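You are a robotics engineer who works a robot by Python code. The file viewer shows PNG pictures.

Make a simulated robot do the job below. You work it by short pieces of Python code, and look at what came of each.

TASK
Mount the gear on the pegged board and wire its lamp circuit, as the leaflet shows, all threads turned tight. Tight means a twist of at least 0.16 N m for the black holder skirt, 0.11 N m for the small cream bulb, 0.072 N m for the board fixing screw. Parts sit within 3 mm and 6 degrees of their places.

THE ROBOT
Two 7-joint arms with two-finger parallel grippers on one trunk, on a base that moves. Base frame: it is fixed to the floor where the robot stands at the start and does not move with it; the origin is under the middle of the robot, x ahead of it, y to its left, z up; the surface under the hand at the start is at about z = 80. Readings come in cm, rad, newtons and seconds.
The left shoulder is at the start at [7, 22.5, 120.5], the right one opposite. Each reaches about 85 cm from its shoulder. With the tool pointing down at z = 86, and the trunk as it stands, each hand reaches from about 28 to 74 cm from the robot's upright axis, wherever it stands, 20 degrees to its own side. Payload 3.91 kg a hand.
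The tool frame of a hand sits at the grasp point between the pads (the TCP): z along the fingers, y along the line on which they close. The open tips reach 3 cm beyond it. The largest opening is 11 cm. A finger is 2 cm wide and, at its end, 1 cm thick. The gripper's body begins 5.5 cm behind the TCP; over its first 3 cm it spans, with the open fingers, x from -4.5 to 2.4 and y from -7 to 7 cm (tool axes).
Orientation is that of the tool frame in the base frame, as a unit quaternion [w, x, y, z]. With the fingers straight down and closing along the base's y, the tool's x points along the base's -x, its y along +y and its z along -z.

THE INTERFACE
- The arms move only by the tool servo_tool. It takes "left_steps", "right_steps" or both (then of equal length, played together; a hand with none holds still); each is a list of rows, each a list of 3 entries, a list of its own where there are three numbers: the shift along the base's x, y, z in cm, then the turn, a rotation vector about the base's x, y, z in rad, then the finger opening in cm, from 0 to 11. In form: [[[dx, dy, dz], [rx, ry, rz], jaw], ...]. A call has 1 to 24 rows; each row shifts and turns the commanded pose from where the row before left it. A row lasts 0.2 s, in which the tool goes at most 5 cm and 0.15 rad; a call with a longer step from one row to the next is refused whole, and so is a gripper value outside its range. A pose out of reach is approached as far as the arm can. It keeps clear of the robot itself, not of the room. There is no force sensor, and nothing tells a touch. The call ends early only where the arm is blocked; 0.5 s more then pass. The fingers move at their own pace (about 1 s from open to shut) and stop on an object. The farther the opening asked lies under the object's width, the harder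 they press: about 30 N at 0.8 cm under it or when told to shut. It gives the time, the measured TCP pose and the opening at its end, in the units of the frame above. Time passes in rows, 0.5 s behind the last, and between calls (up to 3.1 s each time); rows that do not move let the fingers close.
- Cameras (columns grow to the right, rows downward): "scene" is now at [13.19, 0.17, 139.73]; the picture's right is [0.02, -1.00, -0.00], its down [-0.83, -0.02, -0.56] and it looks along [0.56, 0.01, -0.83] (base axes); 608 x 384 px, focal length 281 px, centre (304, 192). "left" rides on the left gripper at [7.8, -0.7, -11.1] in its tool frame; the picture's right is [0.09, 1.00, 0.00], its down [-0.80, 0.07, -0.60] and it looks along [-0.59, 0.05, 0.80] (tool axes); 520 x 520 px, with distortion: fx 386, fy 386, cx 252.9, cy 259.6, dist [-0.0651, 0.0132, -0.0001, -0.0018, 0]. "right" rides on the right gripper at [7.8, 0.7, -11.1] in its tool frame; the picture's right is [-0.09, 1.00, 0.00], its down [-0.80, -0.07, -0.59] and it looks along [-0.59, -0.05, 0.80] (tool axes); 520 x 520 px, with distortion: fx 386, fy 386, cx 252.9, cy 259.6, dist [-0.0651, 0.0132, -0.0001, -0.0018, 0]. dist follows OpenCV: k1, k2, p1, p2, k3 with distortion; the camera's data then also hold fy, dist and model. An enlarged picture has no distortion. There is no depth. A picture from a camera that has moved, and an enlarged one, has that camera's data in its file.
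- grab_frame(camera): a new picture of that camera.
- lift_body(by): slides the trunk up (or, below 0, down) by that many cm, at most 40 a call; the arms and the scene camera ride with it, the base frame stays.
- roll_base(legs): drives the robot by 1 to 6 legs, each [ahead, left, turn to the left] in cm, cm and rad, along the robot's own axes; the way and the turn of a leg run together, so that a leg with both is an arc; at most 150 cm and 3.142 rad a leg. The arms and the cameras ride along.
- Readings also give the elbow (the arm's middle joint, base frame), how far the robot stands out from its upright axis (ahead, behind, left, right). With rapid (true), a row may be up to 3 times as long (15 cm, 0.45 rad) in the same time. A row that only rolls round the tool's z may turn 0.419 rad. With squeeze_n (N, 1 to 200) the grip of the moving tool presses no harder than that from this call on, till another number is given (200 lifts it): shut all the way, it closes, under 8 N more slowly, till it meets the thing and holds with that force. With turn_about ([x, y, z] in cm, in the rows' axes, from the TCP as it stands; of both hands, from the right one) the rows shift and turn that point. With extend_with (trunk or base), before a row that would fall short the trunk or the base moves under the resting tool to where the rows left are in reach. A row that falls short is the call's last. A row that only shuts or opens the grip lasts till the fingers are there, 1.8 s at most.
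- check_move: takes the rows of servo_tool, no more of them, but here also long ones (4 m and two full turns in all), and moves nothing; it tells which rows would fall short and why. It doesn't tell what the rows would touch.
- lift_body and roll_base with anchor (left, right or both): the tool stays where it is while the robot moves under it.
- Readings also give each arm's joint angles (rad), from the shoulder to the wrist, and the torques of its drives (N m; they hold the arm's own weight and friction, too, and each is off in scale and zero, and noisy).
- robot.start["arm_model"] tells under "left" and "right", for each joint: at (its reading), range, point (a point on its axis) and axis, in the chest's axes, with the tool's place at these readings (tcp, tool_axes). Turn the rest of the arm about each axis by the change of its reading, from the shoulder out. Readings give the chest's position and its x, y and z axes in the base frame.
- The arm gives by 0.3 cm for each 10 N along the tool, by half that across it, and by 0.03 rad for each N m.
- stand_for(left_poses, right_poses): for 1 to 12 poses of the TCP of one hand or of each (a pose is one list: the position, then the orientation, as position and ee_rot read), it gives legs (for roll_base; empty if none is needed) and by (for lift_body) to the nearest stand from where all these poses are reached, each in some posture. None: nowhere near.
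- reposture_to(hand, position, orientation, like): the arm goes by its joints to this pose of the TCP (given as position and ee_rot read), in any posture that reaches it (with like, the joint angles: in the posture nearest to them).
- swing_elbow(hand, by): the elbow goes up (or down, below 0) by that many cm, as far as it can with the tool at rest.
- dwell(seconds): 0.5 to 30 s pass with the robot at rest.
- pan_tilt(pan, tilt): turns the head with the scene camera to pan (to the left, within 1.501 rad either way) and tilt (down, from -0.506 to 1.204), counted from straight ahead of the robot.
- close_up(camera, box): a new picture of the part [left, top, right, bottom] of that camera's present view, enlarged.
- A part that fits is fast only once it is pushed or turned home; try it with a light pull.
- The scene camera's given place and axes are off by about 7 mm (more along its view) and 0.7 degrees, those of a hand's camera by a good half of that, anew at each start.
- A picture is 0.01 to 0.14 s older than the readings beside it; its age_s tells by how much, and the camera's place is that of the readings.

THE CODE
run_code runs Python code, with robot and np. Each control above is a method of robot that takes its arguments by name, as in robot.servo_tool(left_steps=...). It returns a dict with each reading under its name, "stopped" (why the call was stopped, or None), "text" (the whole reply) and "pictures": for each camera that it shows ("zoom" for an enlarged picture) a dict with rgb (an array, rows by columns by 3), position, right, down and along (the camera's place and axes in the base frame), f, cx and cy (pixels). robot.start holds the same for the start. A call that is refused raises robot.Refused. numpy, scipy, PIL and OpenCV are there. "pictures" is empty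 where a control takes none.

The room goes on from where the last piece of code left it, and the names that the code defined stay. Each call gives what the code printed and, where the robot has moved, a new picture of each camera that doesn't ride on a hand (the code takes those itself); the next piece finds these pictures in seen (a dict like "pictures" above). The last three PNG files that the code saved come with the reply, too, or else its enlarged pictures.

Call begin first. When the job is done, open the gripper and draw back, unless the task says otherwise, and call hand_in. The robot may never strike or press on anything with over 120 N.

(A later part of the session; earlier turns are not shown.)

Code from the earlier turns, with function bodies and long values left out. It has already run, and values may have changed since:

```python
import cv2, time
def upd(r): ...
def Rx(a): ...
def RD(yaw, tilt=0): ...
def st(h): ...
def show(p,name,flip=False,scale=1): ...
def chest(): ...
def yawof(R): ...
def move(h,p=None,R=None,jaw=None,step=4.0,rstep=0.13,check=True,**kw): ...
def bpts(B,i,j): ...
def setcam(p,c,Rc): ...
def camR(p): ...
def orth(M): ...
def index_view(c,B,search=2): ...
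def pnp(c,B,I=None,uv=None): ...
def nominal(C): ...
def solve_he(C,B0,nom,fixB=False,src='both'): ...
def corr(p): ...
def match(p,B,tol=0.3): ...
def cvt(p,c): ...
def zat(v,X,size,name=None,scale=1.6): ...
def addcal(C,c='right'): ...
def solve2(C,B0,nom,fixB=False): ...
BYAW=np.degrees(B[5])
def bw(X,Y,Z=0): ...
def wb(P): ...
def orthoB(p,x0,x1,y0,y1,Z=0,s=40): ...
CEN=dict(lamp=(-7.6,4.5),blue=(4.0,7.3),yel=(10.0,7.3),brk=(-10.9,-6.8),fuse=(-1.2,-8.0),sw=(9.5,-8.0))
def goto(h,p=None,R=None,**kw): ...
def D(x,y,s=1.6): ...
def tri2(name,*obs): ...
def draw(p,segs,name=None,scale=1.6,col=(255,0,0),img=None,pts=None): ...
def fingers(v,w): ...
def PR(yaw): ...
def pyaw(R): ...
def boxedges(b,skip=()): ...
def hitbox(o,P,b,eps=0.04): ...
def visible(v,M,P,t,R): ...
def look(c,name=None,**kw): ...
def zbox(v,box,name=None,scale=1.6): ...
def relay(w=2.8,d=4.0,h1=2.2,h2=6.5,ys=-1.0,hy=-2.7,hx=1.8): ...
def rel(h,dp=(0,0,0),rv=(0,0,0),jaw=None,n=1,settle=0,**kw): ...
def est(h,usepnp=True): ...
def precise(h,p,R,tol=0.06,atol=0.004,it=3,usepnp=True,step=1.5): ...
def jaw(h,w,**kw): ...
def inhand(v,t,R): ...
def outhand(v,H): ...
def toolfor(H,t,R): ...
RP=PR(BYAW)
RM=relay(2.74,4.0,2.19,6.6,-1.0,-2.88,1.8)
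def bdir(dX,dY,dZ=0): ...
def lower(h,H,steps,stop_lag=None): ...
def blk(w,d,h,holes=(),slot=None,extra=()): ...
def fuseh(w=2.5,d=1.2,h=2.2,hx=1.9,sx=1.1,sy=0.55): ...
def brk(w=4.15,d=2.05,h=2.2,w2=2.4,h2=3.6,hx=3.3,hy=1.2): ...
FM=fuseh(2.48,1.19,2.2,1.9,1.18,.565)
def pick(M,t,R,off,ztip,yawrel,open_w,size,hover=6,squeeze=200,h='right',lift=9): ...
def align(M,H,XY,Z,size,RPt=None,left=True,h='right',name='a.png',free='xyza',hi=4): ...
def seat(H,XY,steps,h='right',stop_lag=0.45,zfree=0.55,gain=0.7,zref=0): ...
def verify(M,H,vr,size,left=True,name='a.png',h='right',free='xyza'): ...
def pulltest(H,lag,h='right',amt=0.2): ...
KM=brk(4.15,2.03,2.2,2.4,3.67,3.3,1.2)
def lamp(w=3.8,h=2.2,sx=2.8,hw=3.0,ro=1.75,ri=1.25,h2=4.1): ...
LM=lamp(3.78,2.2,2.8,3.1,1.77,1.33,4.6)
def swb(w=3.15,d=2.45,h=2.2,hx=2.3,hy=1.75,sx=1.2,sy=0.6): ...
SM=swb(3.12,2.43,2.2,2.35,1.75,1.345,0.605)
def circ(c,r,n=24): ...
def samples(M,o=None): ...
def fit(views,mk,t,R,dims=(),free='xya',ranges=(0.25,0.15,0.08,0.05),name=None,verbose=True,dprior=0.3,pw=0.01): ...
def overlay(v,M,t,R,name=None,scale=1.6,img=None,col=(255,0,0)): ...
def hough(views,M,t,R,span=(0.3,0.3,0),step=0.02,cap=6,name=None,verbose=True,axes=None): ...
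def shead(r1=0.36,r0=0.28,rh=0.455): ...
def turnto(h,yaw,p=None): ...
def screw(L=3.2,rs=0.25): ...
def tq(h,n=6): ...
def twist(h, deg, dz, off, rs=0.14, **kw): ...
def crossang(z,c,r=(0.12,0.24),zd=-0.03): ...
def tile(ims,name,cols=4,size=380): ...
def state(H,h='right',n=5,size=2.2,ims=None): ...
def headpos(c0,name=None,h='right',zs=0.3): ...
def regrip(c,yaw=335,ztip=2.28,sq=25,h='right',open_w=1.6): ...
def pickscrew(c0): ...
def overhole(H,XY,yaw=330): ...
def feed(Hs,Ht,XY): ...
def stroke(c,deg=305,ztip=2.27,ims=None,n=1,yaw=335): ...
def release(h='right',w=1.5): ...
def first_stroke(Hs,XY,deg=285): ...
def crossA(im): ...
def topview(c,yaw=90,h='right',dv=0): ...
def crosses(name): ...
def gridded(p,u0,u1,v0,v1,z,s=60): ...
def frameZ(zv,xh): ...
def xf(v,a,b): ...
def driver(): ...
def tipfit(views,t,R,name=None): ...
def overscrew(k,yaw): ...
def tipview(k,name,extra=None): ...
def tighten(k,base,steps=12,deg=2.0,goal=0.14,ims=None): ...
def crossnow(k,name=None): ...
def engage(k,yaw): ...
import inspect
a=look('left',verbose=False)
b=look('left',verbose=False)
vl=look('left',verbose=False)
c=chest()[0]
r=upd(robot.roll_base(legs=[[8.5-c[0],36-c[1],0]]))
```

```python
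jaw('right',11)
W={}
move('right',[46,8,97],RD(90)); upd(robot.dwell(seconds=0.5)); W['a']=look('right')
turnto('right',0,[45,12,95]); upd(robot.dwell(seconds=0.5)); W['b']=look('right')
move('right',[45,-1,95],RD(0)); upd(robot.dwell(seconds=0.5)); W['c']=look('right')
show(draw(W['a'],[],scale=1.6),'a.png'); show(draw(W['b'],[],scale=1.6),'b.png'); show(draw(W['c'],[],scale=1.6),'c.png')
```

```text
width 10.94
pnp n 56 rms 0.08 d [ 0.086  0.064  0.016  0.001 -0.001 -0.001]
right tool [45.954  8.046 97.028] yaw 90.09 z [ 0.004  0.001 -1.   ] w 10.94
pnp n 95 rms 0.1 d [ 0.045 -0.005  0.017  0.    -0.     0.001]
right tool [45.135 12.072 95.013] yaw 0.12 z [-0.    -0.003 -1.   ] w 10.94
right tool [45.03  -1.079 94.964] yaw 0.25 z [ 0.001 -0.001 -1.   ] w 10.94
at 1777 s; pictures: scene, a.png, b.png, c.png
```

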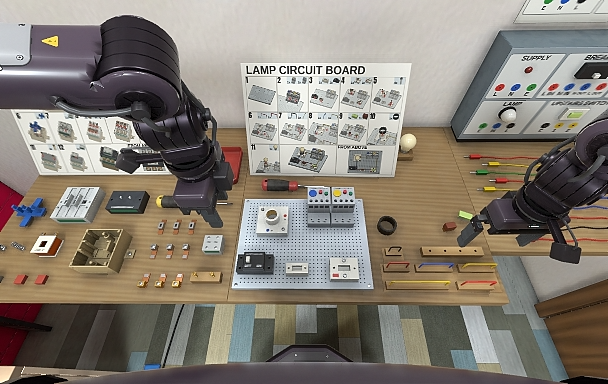

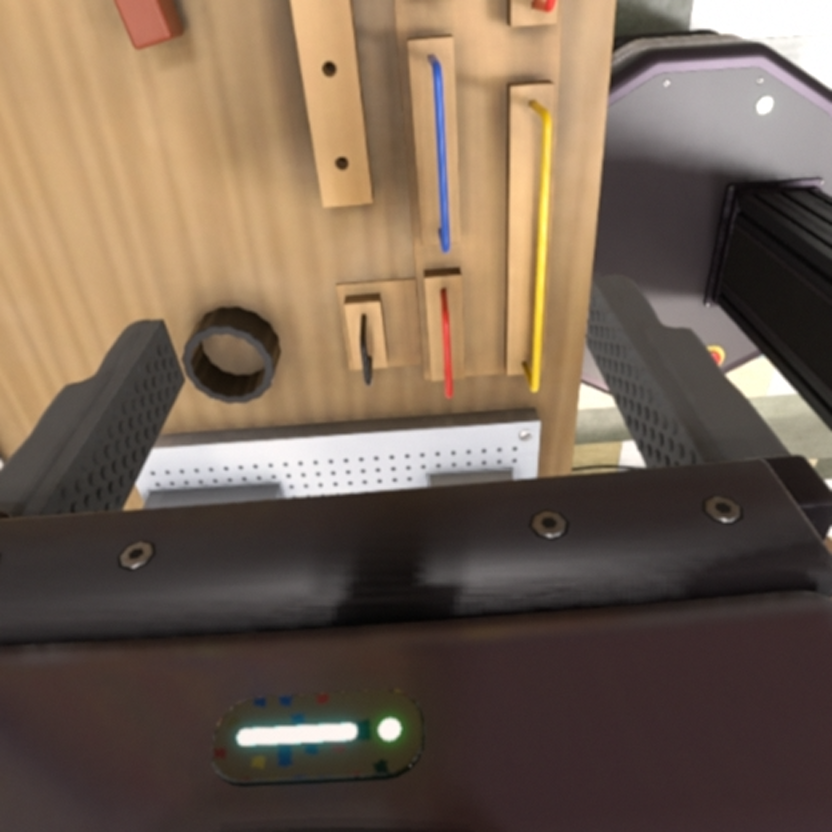

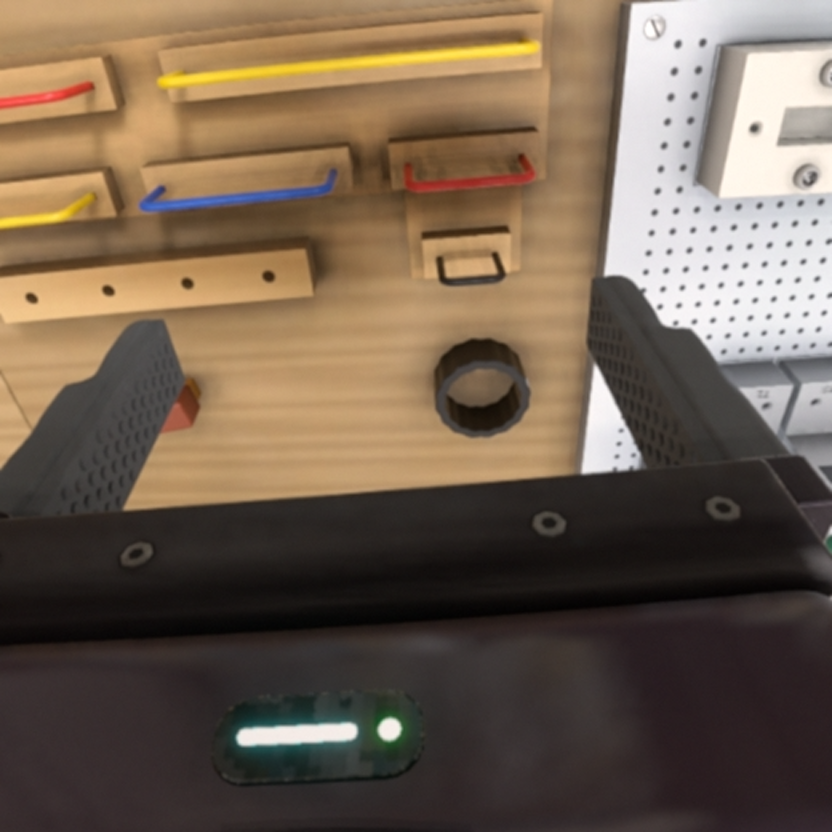

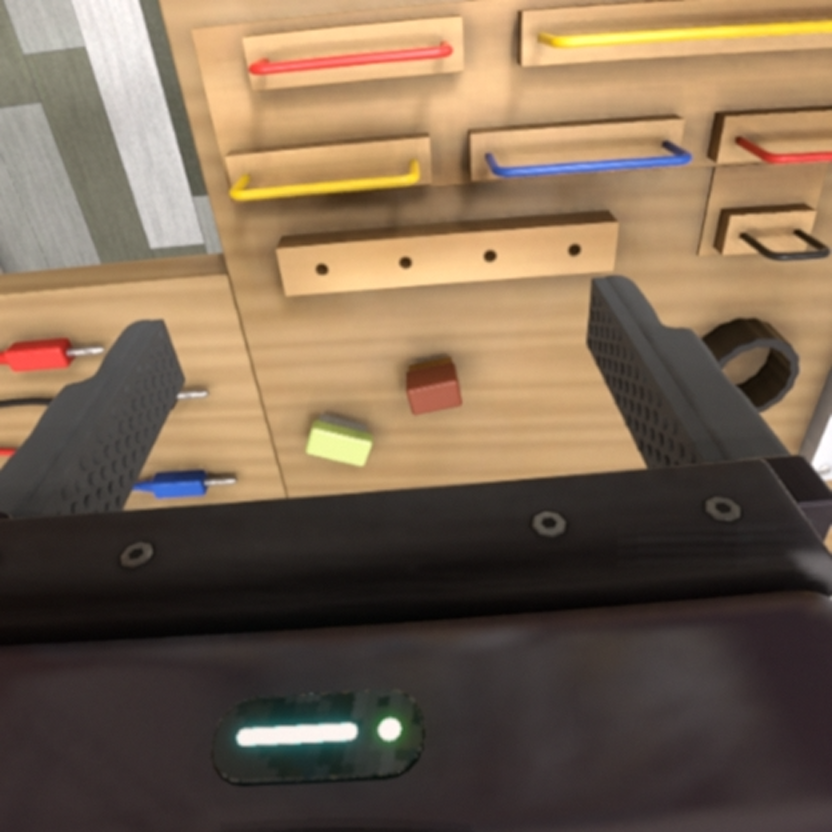

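```python
move('right',[38,12,92],RD(0,12)); upd(robot.dwell(seconds=0.5)); W['d']=look('right'); st('right')
W['d1']=zat(W['d'],np.array([43.5,15,83]),8); W['d2']=zat(W['d'],np.array([43.5,5.5,83]),10)
show(draw(W['d'],[],scale=1.6),'a.png'); show(draw(W['d1'],[],scale=1.6),'b.png'); show(draw(W['d2'],[],scale=1.6),'c.png')
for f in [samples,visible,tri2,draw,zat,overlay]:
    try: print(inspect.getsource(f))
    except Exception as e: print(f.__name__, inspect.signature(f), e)
```

```text
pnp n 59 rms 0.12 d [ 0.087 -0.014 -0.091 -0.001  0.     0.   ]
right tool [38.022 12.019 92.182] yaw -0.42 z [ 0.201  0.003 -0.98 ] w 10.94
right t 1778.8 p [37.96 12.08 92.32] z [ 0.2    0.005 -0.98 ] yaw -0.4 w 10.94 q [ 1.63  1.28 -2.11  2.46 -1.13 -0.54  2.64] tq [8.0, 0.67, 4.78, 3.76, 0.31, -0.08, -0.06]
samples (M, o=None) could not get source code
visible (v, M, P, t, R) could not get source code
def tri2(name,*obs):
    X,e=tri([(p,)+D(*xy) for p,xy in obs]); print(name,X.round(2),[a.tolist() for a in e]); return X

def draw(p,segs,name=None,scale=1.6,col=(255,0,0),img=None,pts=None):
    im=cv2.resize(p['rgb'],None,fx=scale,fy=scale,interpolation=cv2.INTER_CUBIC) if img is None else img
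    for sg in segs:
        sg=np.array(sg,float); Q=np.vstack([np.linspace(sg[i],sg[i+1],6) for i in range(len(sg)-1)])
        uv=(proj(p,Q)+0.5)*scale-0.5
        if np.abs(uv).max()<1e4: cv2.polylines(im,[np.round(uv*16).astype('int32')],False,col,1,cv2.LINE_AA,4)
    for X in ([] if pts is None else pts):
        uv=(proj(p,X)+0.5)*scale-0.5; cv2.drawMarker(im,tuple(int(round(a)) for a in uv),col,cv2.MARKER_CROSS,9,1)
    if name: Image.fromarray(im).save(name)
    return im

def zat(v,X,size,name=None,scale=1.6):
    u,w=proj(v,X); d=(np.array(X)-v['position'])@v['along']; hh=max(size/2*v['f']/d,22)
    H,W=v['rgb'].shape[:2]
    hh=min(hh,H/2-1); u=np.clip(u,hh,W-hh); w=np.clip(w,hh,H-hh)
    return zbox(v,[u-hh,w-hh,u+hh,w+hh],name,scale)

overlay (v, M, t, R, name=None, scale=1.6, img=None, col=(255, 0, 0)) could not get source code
at 1779 s; pictures: scene, a.png, b.png, c.png
```

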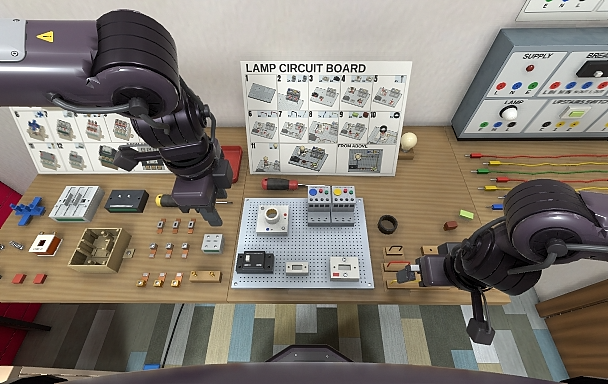

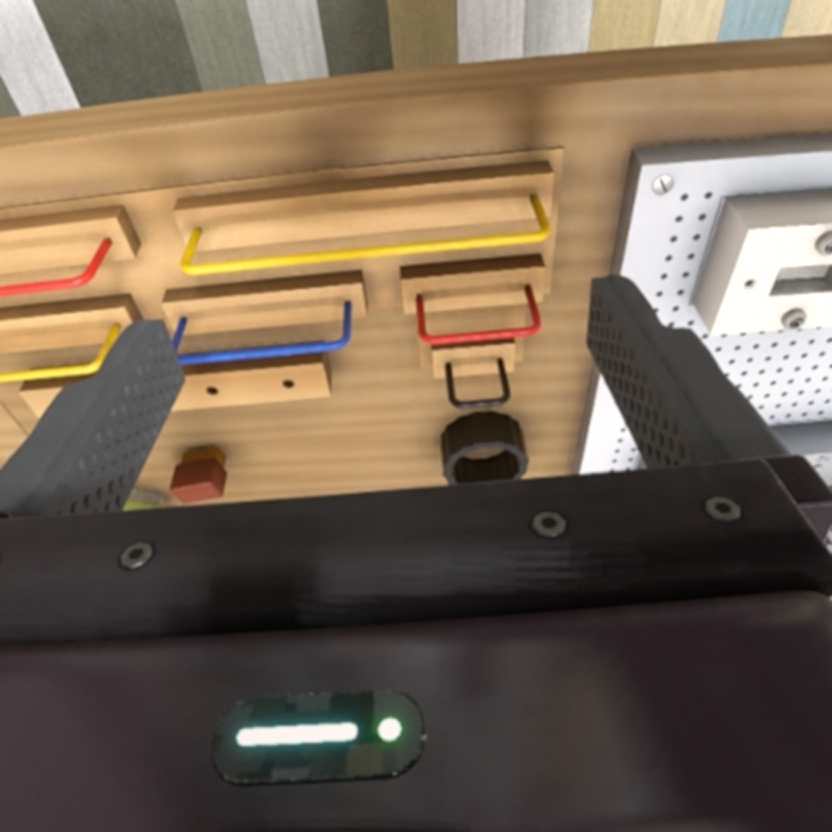

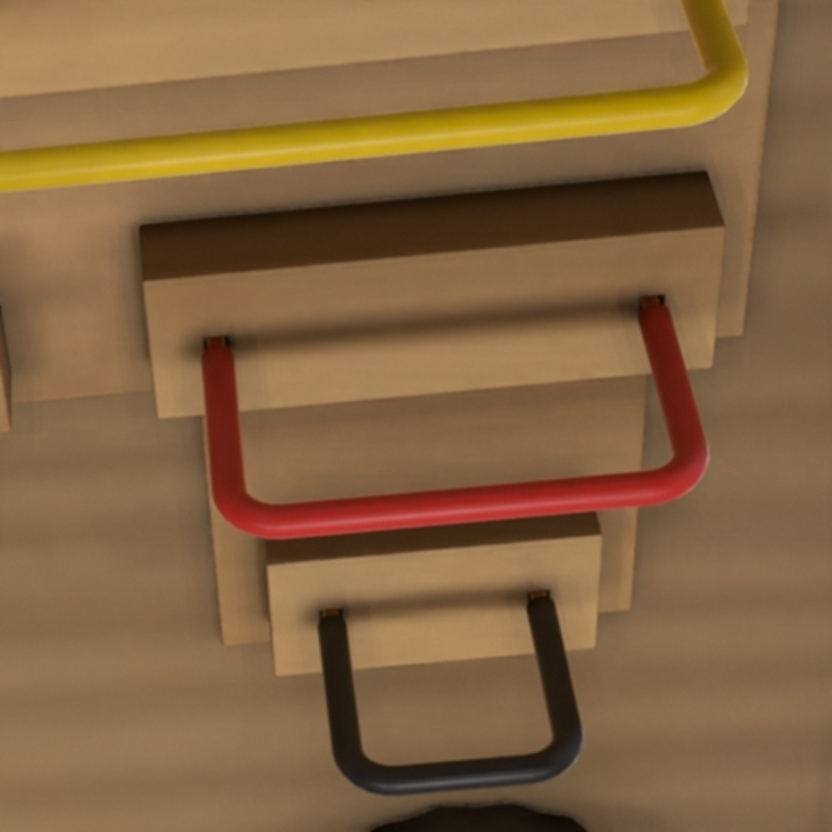

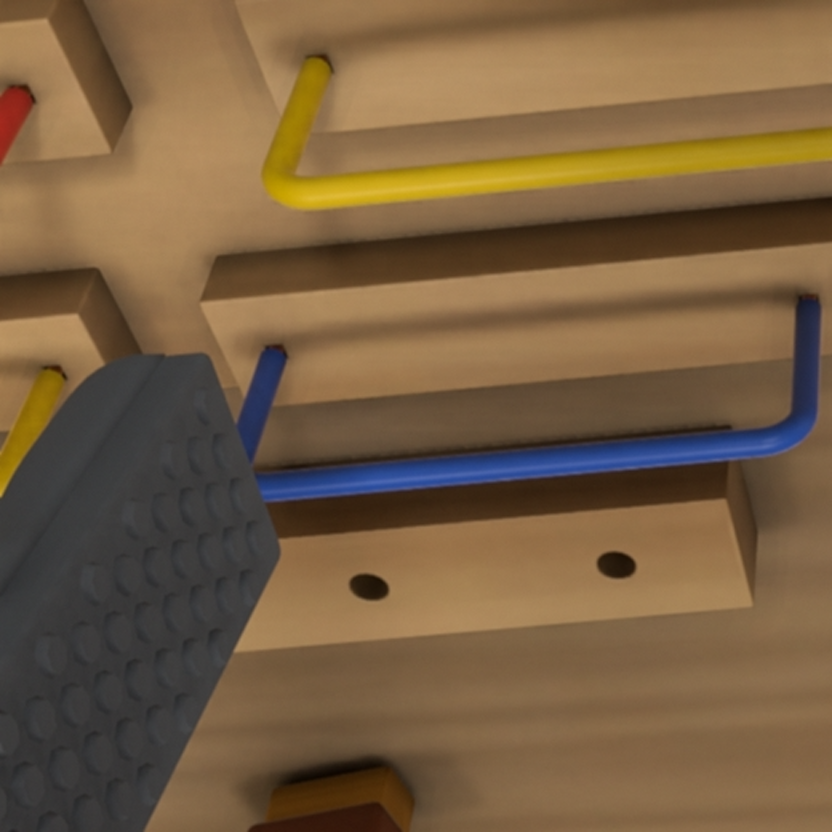

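```python
tri2('red base R',(W['d1'],(217,345)),(W['b'],(408,165)))
tri2('red base L',(W['d1'],(652,303)),(W['b'],(522,157)))
tri2('red bar',(W['d1'],(462,503)),(W['b'],(470,182)),(W['a'],(447,343)))
tri2('blk base R',(W['d1'],(331,616)),(W['b'],(440,259)))
tri2('blk base L',(W['d1'],(539,597)),(W['b'],(495,254)))
tri2('blk bar',(W['d1'],(458,775)),(W['b'],(472,281)))
print(PR(0),RP,BYAW)
move('right',[43,13,91],RD(0,0)); upd(robot.dwell(seconds=0.5)); W['e']=look('right'); W['e1']=zat(W['e'],np.array([44.5,15,83]),8)
turnto('right',90,[43.5,16,90]); upd(robot.dwell(seconds=0.5)); W['f']=look('right'); W['f1']=zat(W['f'],np.array([44.5,15,83]),8)
show(np.hstack([draw(W['e1'],[],scale=1.45),draw(W['f1'],[],scale=1.45)]),'a.png')
```

```text
red base R [43.72 13.13 81.15] [[0.6, -0.1], [-0.2, 0.0]]
red base L [43.85 17.64 81.03] [[1.0, -0.1], [-0.3, 0.0]]
red bar [43.99 15.21 83.32] [[-11.6, -14.1], [-2.7, 0.3], [-1.8, 5.0]]
blk base R [47.8  14.13 81.07] [[1.0, -0.1], [-0.3, 0.0]]
blk base L [47.78 16.52 81.12] [[0.3, -0.0], [-0.1, 0.0]]
blk bar [47.68 15.26 83.85] [[0.1, -0.0], [-0.0, 0.0]]
[[ 0.  1.  0.]
 [-1.  0.  0.]
 [ 0.  0.  1.]] [[-0.012  1.     0.   ]
 [-1.    -0.012  0.   ]
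 [ 0.     0.     1.   ]] -0.6895892650744558
pnp n 55 rms 0.11 d [ 0.057 -0.024  0.075  0.    -0.001  0.   ]
right tool [43.149 12.908 90.768] yaw -0.03 z [ 0.008 -0.    -1.   ] w 10.94
pnp n 59 rms 0.09 d [ 0.017 -0.024  0.06   0.    -0.001  0.   ]
right tool [43.499 16.046 90.117] yaw 90.15 z [ 0.002  0.001 -1.   ] w 10.94
at 1783 s; pictures: scene, a.png
```

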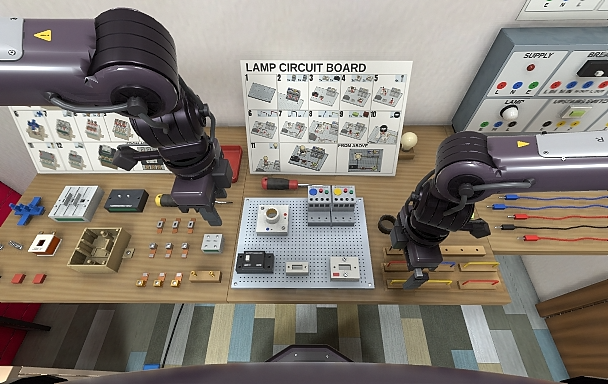

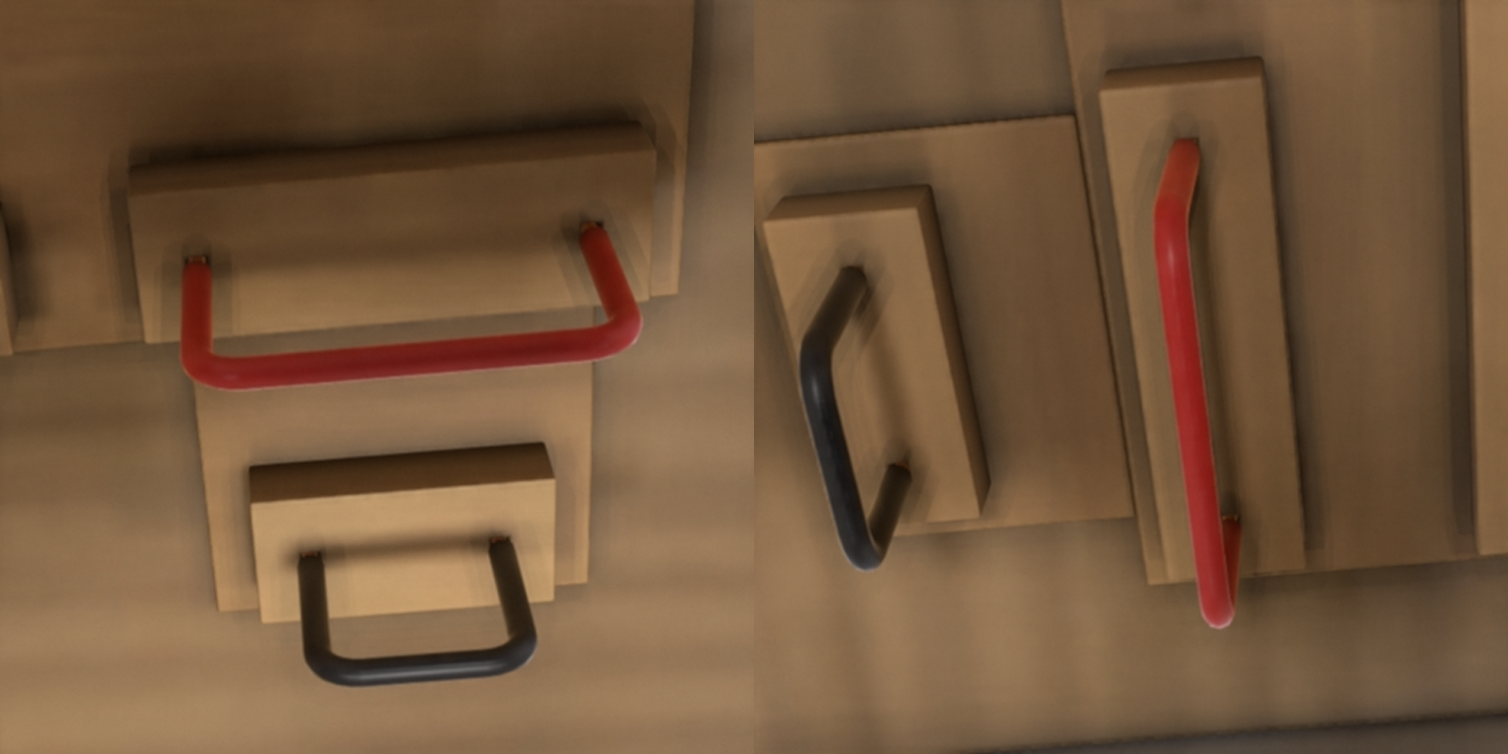

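```python
def wire(L,r=0.15,h=2.5,rb=0.55,pin=None,rp=0.09):
    C=[((-L/2+rb,0,0),(L/2-rb,0,0),r),((-L/2,0,-rb),(-L/2,0,-h),r),((L/2,0,-rb),(L/2,0,-h),r)]
    if pin: C+=[((s*L/2,0,-pin[0]),(s*L/2,0,-pin[1]),rp) for s in(-1,1)]
    return dict(boxes=[],cyls=C,n=14)
t=np.array([43.9,15.35,83.8]); R=PR(-1.5)
t=hough([W['d1'],W['e1'],W['f1']],wire(4.5),t,R,span=(0.3,0.3,0.4),step=0.04)
t,R,d=fit([W['d1'],W['e1'],W['f1']],wire,t,R,dims=(4.5,0.15),free='xyzrpa',ranges=(.15,.1,.06,.04))
print(t,R,d)
show(np.hstack([overlay(v,wire(*d),t,R,scale=1.2) for v in(W['d1'],W['e1'],W['f1'])]),'a.png')
WR={'sred':(t,R,d[0])}
```

```text
hough [43.85 15.37 83.86] shift [-0.05  0.02  0.06] score 0.63
fit t [43.857 15.365 83.86 ] yaw -0.79 up [0.014 0.001 1.   ] dims [4.499 0.163] n 182 med 0.0042
[43.857 15.365 83.86 ] [[-0.014  1.     0.014]
 [-1.    -0.014  0.001]
 [ 0.002 -0.014  1.   ]] [4.499 0.163]
at 1783 s; pictures: a.png
```

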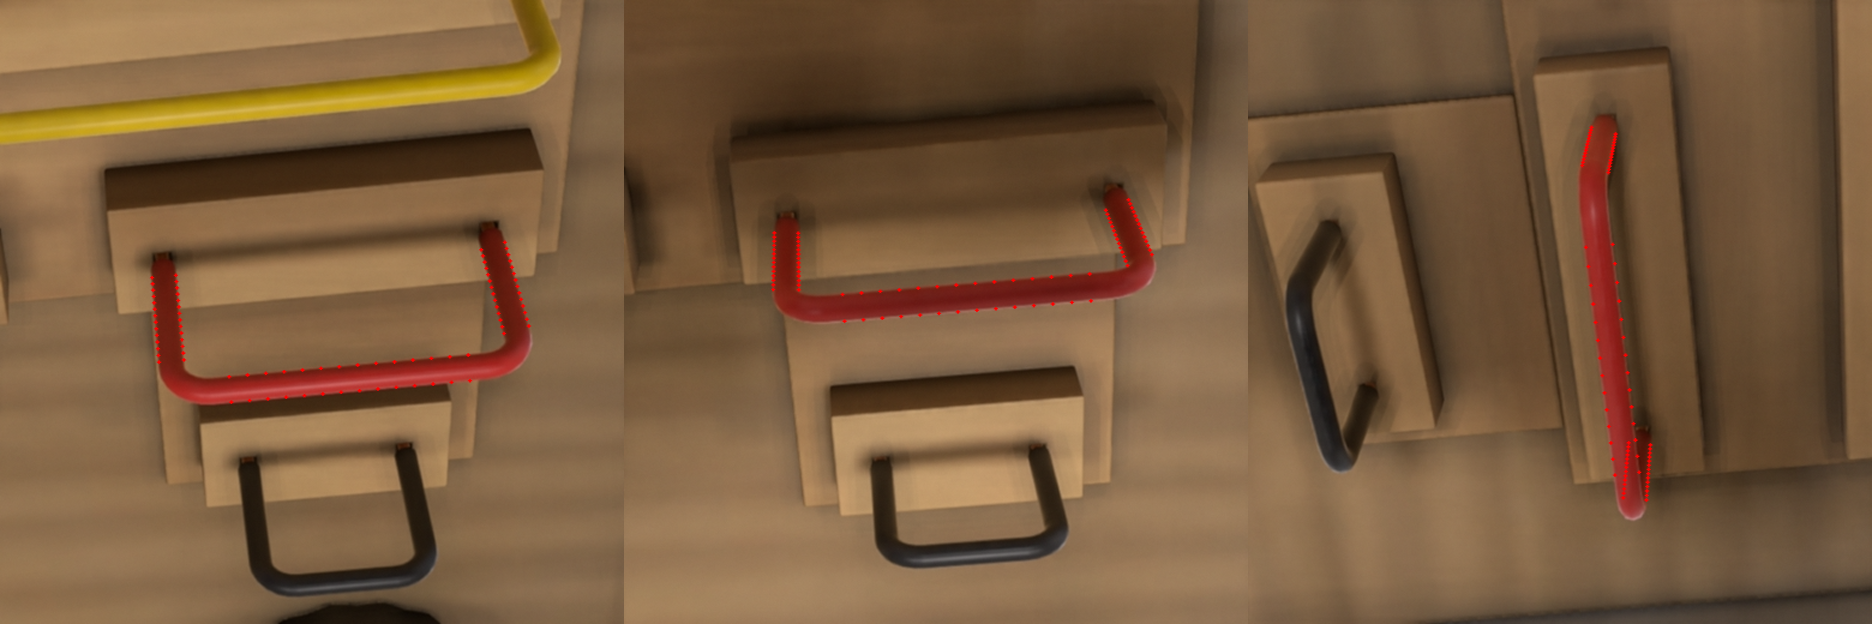

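```python
def wgrip(k,yawrel=90,depth=0.7,open_w=2.2,along=0.0):
    t,R,L=WR[k]; Rg=RD(yawrel+pyaw(R)); g=t+R[:,0]*along; zg=t[2]+3-depth
    move('right',[g[0],g[1],zg+3.5],Rg,jaw=open_w,step=3); upd(robot.dwell(seconds=0.5))
    precise('right',[g[0],g[1],zg+1.5],Rg,it=1,tol=0.06,atol=0.006,step=1)
    v=precise('right',[g[0],g[1],zg],Rg,it=3,tol=0.05,atol=0.006,step=0.8)
    z=zat(v,t-[0,0,1],max(L+2,6)); a=overlay(z,wire(L,.163),t,R,scale=1.45)
    jaw('right',0,squeeze_n=200)
    v=look('right'); z=zat(v,t-[0,0,1],max(L+2,6)); b=overlay(z,wire(L,.163),t,R,scale=1.45); show(np.hstack([a,b]),'a.png')
    H=inhand(v,t,R); print(H); return H
HW=wgrip('sred')
```

```text
right precise err [-0.016  0.     0.005] [-0.002 -0.004 -0.002] pnp False it 1
right precise err [-0.094 -0.016 -0.042] [-0.    -0.001  0.004] pnp False it 3
width 0.21
right tool [43.951 15.38  86.242] yaw 89.0 z [-0.002  0.    -1.   ] w 0.21
(array([0.017, 0.09 , 2.382]), array([[ 1.   , -0.004, -0.002],
       [-0.004, -1.   , -0.012],
       [-0.002,  0.012, -1.   ]]))
at 1791 s; pictures: scene, a.png
```

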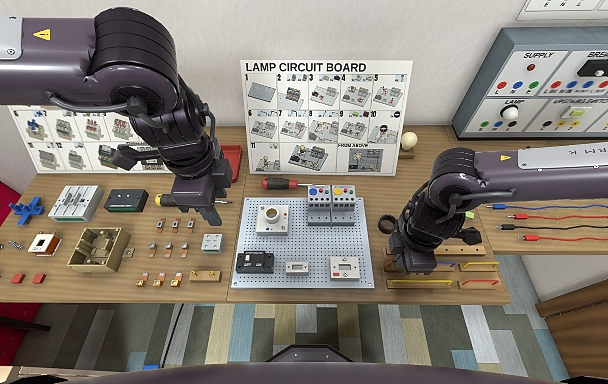

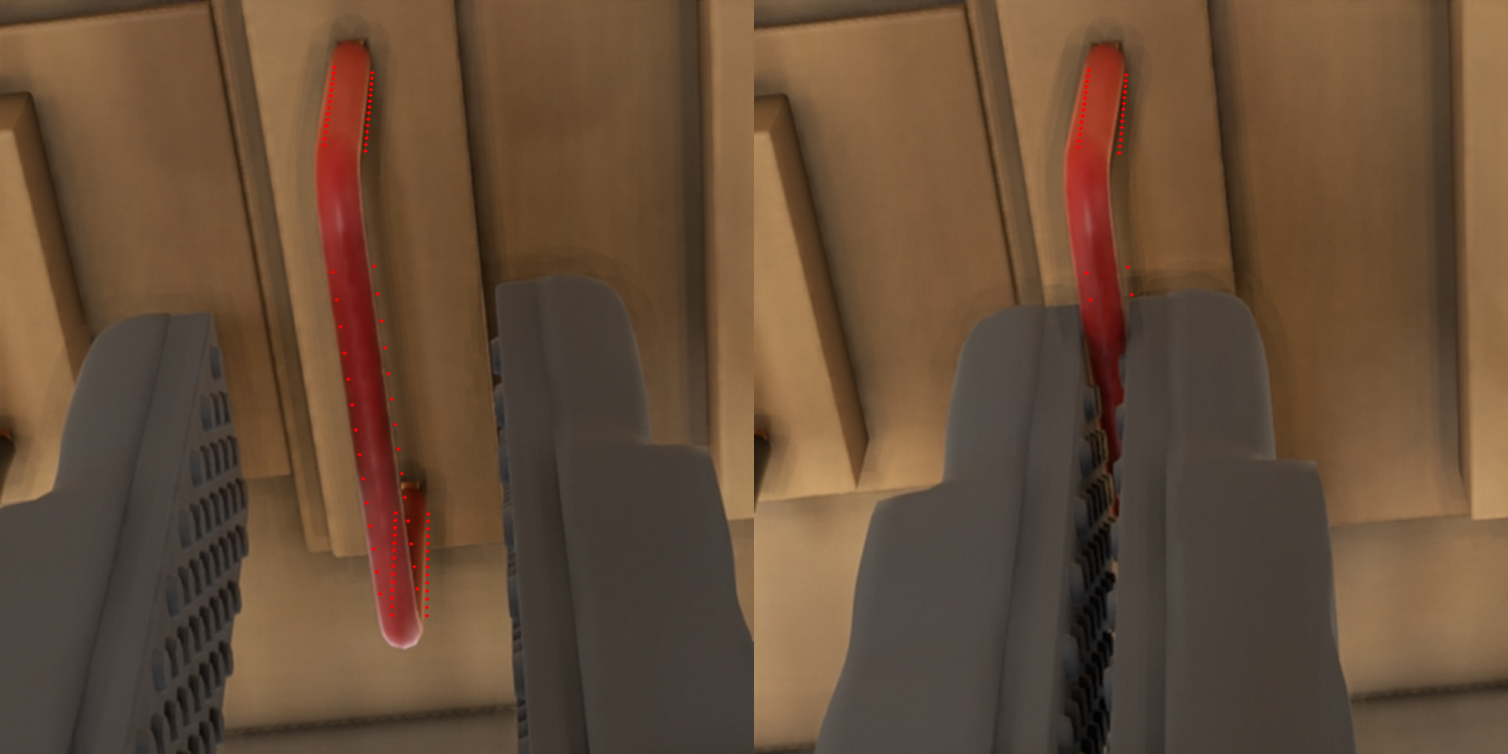

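```python
rel('right',[0,0,1.5],n=6,settle=1); rel('right',[0,0,5],n=3,settle=1); st('right')
move('left',[41,63,97],RD(-65,34),jaw=11); st('left')
p,R=toolfor(HW,bw(-5.35,-8,9),RP); print(p,yawof(R))
move('right',[p[0],p[1],93],R,step=3); move('right',p,R,step=2); upd(robot.dwell(seconds=0.5))
vr=look('right'); vl=look('left'); t,R=outhand(vr,HW)
zl=zat(vl,t-[0,0,1.8],8); zr=zat(vr,t-[0,0,1.8],8)
show(np.hstack([overlay(z,wire(4.5,.163),t,R,scale=1.45) for z in(zl,zr)]),'a.png'); show(draw(vl,[],scale=1.6),'b.png')
```

```text
right t 1793.4 p [43.93 15.33 92.84] z [-0.003 -0.    -1.   ] yaw 89.0 w 0.21 q [ 1.77  0.92 -2.11  2.18 -1.18 -0.12  1.22] tq [12.14, 0.01, 6.18, 2.0, 0.04, 0.09, -0.01]
left t 1795.7 p [40.87 62.84 97.11] z [ 0.243 -0.505 -0.828] yaw -64.8 w 10.97 q [ 1.85  1.88 -2.15  2.34 -0.93  0.1   0.86] tq [3.84, -2.3, 7.0, 3.18, 0.91, 0.29, 0.04]
[43.167 42.717 92.748] 89.10200899363097
pnp n 218 rms 0.11 d [ 0.     0.017  0.047  0.001 -0.     0.001]
right tool [43.219 42.738 92.78 ] yaw 89.43 z [ 0.018  0.001 -1.   ] w 0.21
pnp n 161 rms 0.09 d [-0.019  0.015 -0.08   0.001 -0.001  0.002]
left tool [40.848 62.948 97.033] yaw -64.75 z [ 0.244 -0.507 -0.827] w 10.97
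at 1800 s; pictures: scene, a.png, b.png
```

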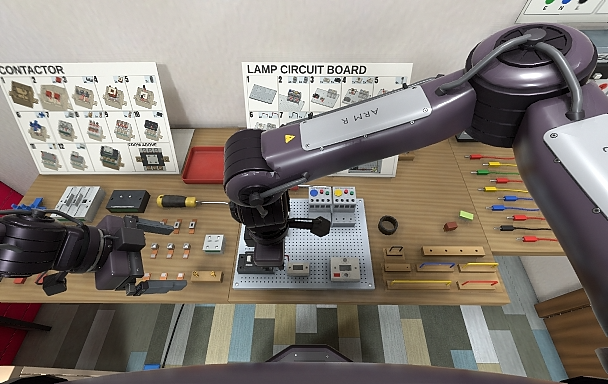

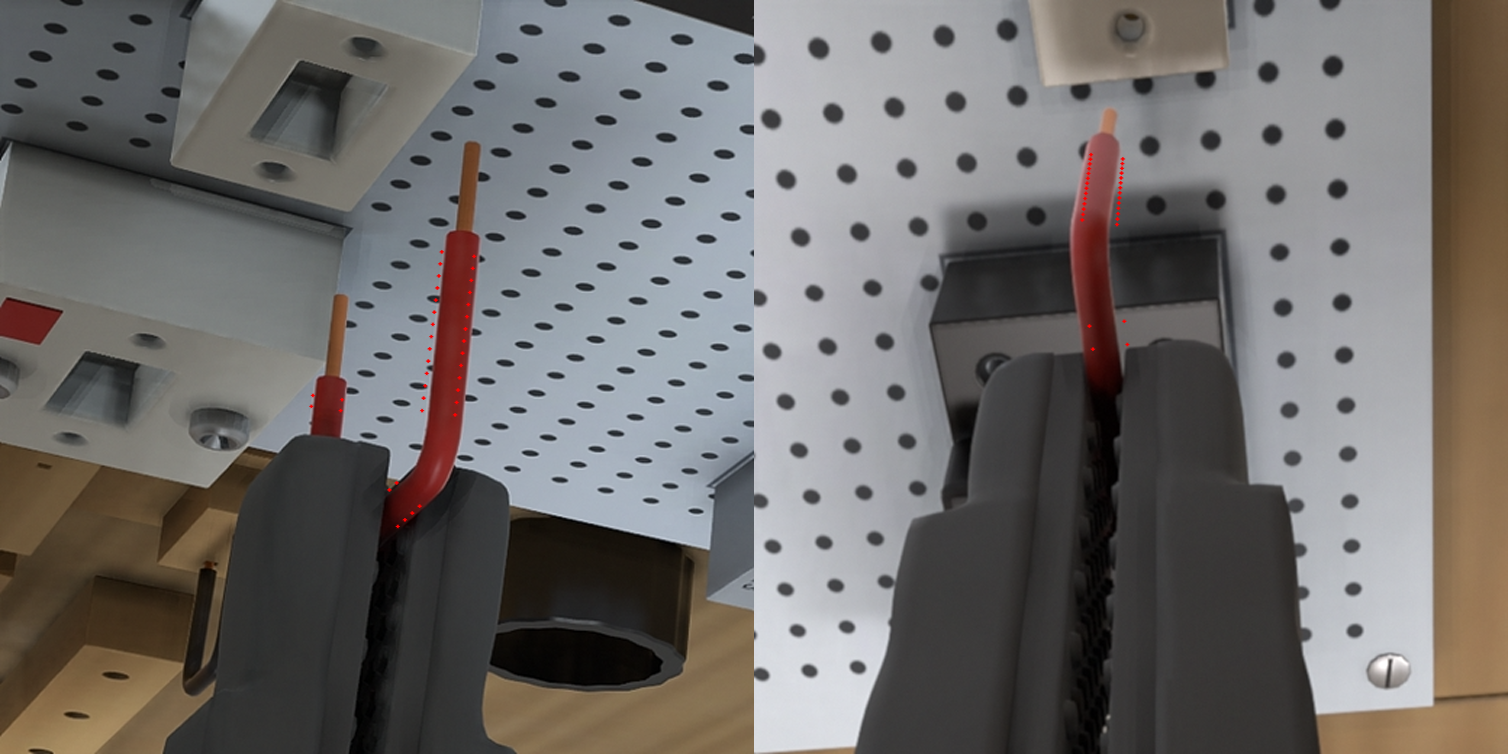

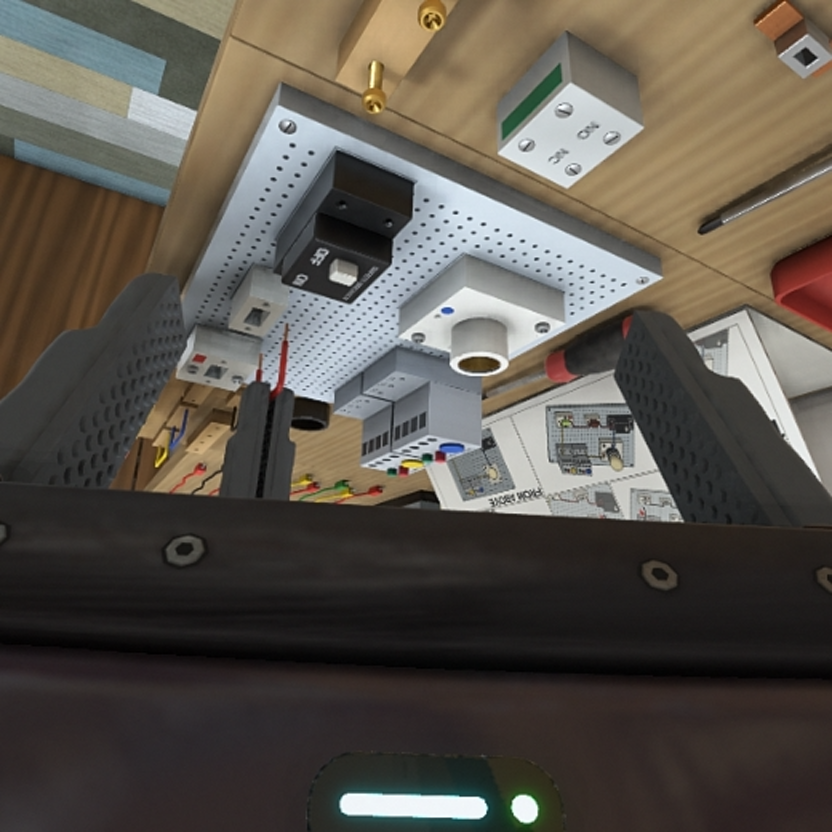

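```python
k=1.6/1.45
a=tri2('pin tip',(zl,(341*k,297*k)),(zr,((1110-754)*k,113*k))); b=tri2('ins end',(zl,(331*k,381*k)),(zr,((1104-754)*k,142*k)))
print(R.T@(a-t),R.T@(b-t))
def wirep(L): 
    M=wire(L,.163,h=2.55,pin=(2.9,3.6),rp=0.075); return M
def wmodel(L,fing=True):
    M=wirep(L)
    # the fingers hide things
    M['boxes']=[[-1.05,1.05,0.1,1.3,-0.75,2.1],[-1.05,1.05,-1.3,-0.1,-0.75,2.1],[-1.05,1.05,-1.65,1.65,2.1,9]] if fing else []
    return M
t1=hough([zl,zr],wmodel(4.5),t,R,span=(0.15,0.15,0.0),step=0.02)
t1,R1,_=fit([zl,zr],lambda:wmodel(4.5),t1,R,free='xyra',ranges=(.1,.07,.05,.04),name='a.png')
H1=inhand(vr,t1,R1); print(H1); print(R1.T@(a-t1),R1.T@(b-t1))
```

```text
pin tip [43.19 40.43 86.72] [[0.1, 0.0], [0.1, -0.0]]
ins end [43.2  40.39 87.75] [[-0.1, -0.0], [-0.1, 0.0]]
[ 2.287  0.01  -3.679] [ 2.326  0.031 -2.644]
hough [43.211 42.678 90.396] shift [ 0.04  -0.045  0.   ] score 0.65
fit t [43.228 42.773 90.396] yaw -0.57 up [-0.005  0.063  0.998] dims [] n 100 med 0.0067
(array([-0.033,  0.034,  2.383]), array([[ 0.998, -0.   , -0.063],
       [-0.001, -1.   , -0.012],
       [-0.063,  0.012, -0.998]]))
[ 2.107 -0.04  -3.815] [ 2.21  -0.017 -2.785]
at 1800 s; pictures: a.png
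```

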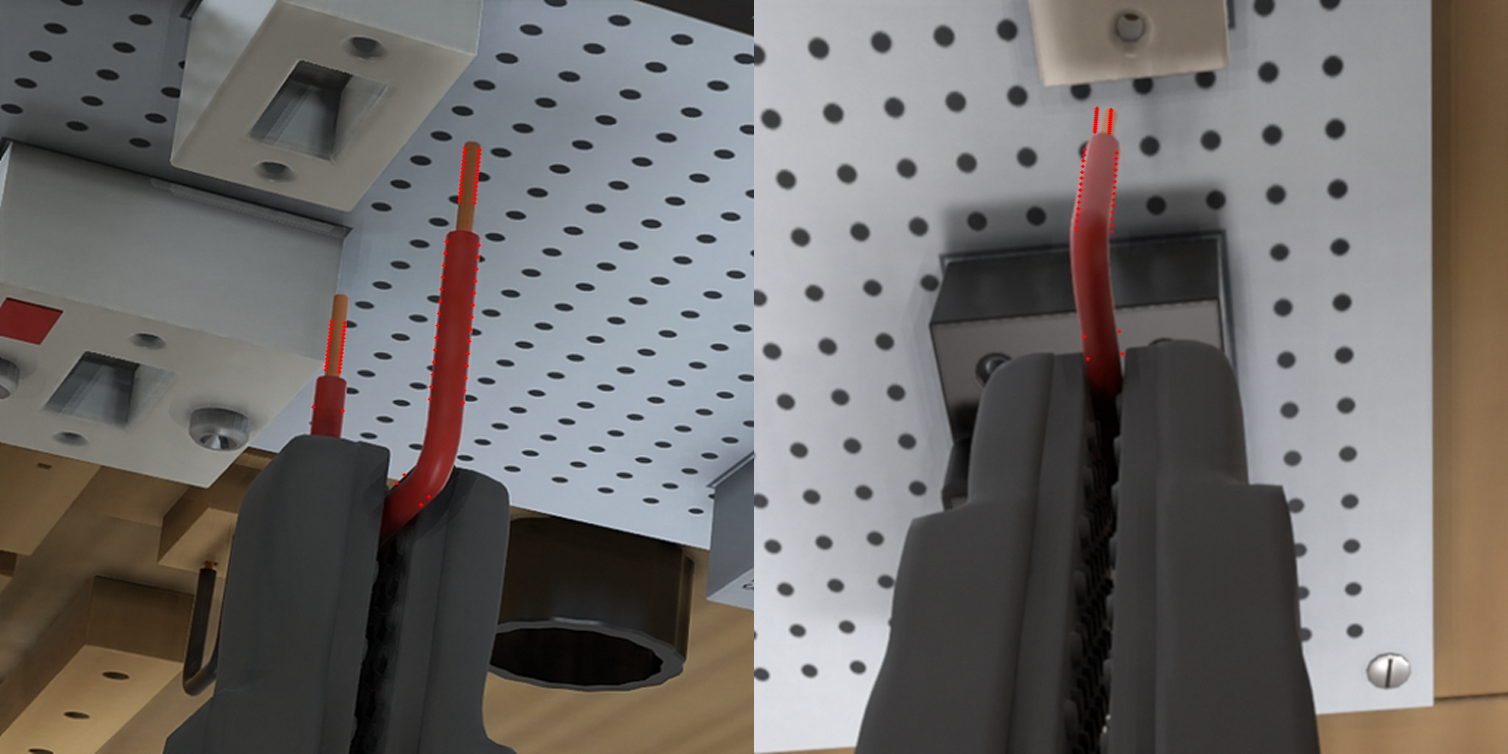

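```python
t1,R1,_=fit([zl,zr],lambda:wmodel(4.5),t+[0.07,0,0],R@Rx(0),free='xypa',ranges=(.12,.08,.05,.04),name='a.png')
H1=inhand(vr,t1,R1); print(H1); print(R1.T@(a-t1),R1.T@(b-t1))
print(KM['boxes'],KM['circles']); print(FM['boxes'],FM['circles']); print(SM['boxes'],SM['circles']); print(RM['boxes'],RM['circles']); print(LM['circles']); print(CEN)
```

```text
fit t [43.253 42.7   90.396] yaw -0.54 up [0.013 0.001 1.   ] dims [] n 130 med 0.0059
(array([0.04 , 0.009, 2.384]), array([[ 1.   , -0.001, -0.002],
       [-0.001, -1.   , -0.031],
       [-0.002,  0.031, -1.   ]]))
[ 2.264  0.003 -3.679] [ 2.303  0.006 -2.644]
[[-4.15, 4.15, -2.03, 2.03, 0, 2.2], [-2.4, 2.4, -2.03, 2.03, 0, 3.67]] [((-3.3, -1.2, 2.2), 0.2), ((-3.3, 1.2, 2.2), 0.2), ((3.3, -1.2, 2.2), 0.2), ((3.3, 1.2, 2.2), 0.2)]
[[-2.48, 2.48, -1.19, 1.19, 0, 2.2]] [((-1.9, 0, 2.2), 0.2), ((1.9, 0, 2.2), 0.2)]
[[-3.12, 3.12, -2.43, 2.43, 0, 2.2]] [((-2.35, 0, 2.2), 0.2), ((2.35, 0, 2.2), 0.2), ((0, 1.75, 2.2), 0.27), ((0, -1.75, 2.2), 0.27)]
[[-2.74, 2.74, -4.0, 4.0, 0, 2.19], [-2.74, 2.74, -1.0, 4.0, 0, 6.6]] [((-1.8, -2.88, 2.19), 0.16), ((0, -2.88, 2.19), 0.16), ((1.8, -2.88, 2.19), 0.16)]
[((-2.8, 2.8, 2.2), 0.27), ((2.8, -2.8, 2.2), 0.27), ((0, -3.1, 2.2), 0.2), ((3.1, 0, 2.2), 0.2), ((0, 0, 4.6), 1.77), ((0, 0, 4.6), 1.33)]
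{'lamp': (-7.6, 4.5), 'blue': (4.0, 7.3), 'yel': (10.0, 7.3), 'brk': (-10.9, -6.8), 'fuse': (-1.2, -8.0), 'sw': (9.5, -8.0)}
at 1800 s; pictures: a.png
```

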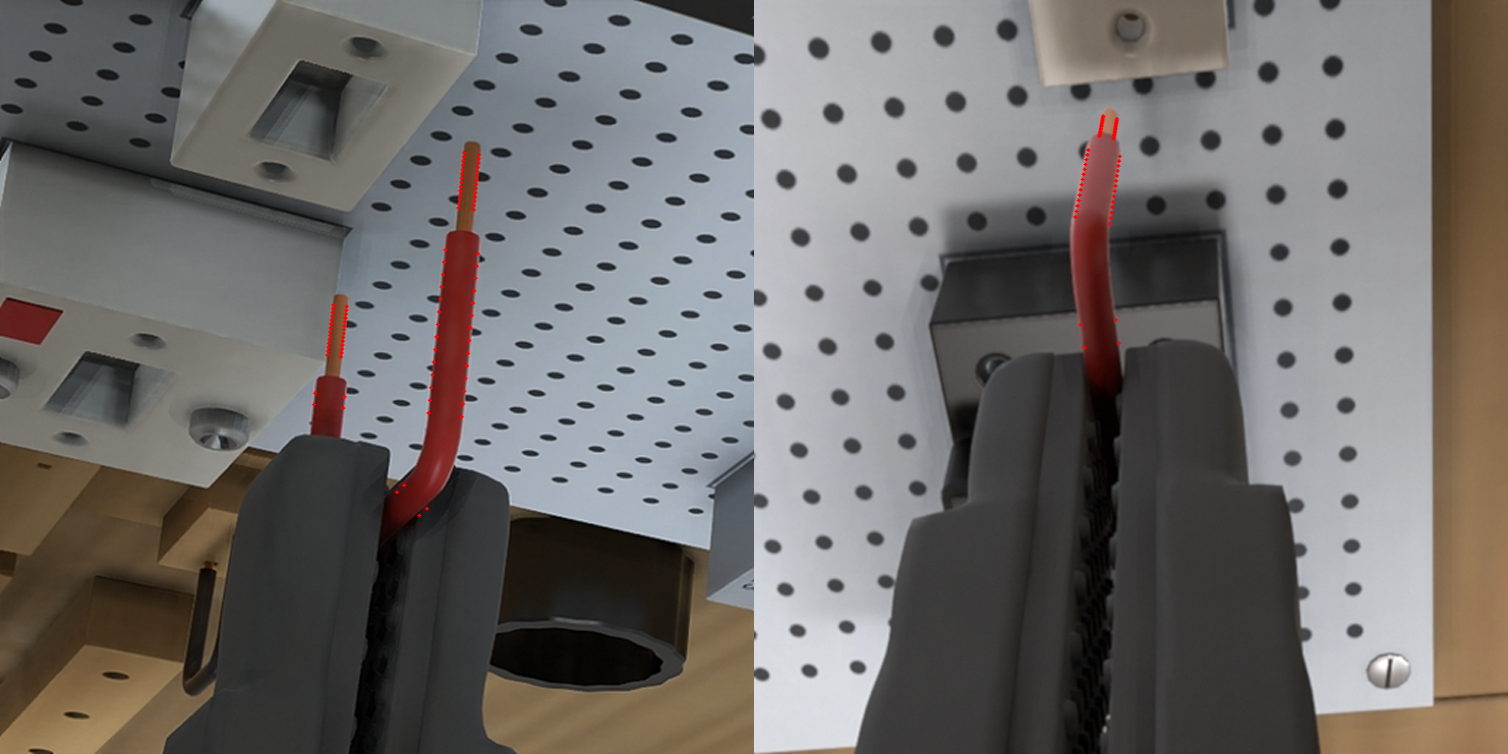

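```python
def tipH(H,d=3.68): return (H[0]+H[1]@np.array([0,0,-d]),H[1])
HT=tipH(H1)
def holes(pts,v=None,name='a.png',r=0.3,Z=2.2):
    v=look('right',verbose=False) if v is None else v; out=[]; ims=[]
    for XY in pts:
        P=bw(XY[0],XY[1],Z); z=zat(v,P,2.5); M=dict(boxes=[],circles=[((0,0,0),r)])
        t=hough([z],M,P,RP,span=(0.2,0.2,0),step=0.02,verbose=False); b=wb(t); print(XY,'->',b[:2],'pnp',v['pnp']); out.append(b[:2])
        im=orthoB(z,XY[0]-.6,XY[0]+.6,XY[1]-.6,XY[1]+.6,Z,s=316).copy(); c=(int((b[0]-XY[0]+.6)*316),int((XY[1]+.6-b[1])*316))
        cv2.circle(im,c,int(r*316),(255,0,0),1); cv2.drawMarker(im,(190,190),(0,255,0),cv2.MARKER_CROSS,20,1); ims.append(im)
    show(np.hstack(ims),name); return out
p,R=toolfor(HT,bw(-9.3,-6.8,5.3),RP); move('right',p,R,step=2); upd(robot.dwell(seconds=0.5))
o=holes([(-7.6,-8),(-7.6,-5.6),(-3.1,-8),(0.7,-8)])
```

```text
(-7.6, -8) -> [-7.59 -8.01] pnp True
(-7.6, -5.6) -> [-7.57  -5.585] pnp True
(-3.1, -8) -> [-3.095 -8.005] pnp True
Traceback (most recent call last):
  File "code136", line 12, in <module>
    o=holes([(-7.6,-8),(-7.6,-5.6),(-3.1,-8),(0.7,-8)])
  File "code136", line 7, in holes
    t=hough([z],M,P,RP,span=(0.2,0.2,0),step=0.02,verbose=False); b=wb(t); print(XY,'->',b[:2],'pnp',v['pnp']); out.append(b[:2])
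  File "code61", line 23, in hough
    sc_=score(g); c=g[sc_.argmax()]; sp=np.where(sp>0,step*1.5,0)
                      ^^^^^^^^^^
AttributeError: 'int' object has no attribute 'argmax'
at 1802 s; pictures: scene, 3509_zoom.png, 3510_zoom.png, 3511_zoom.png
```

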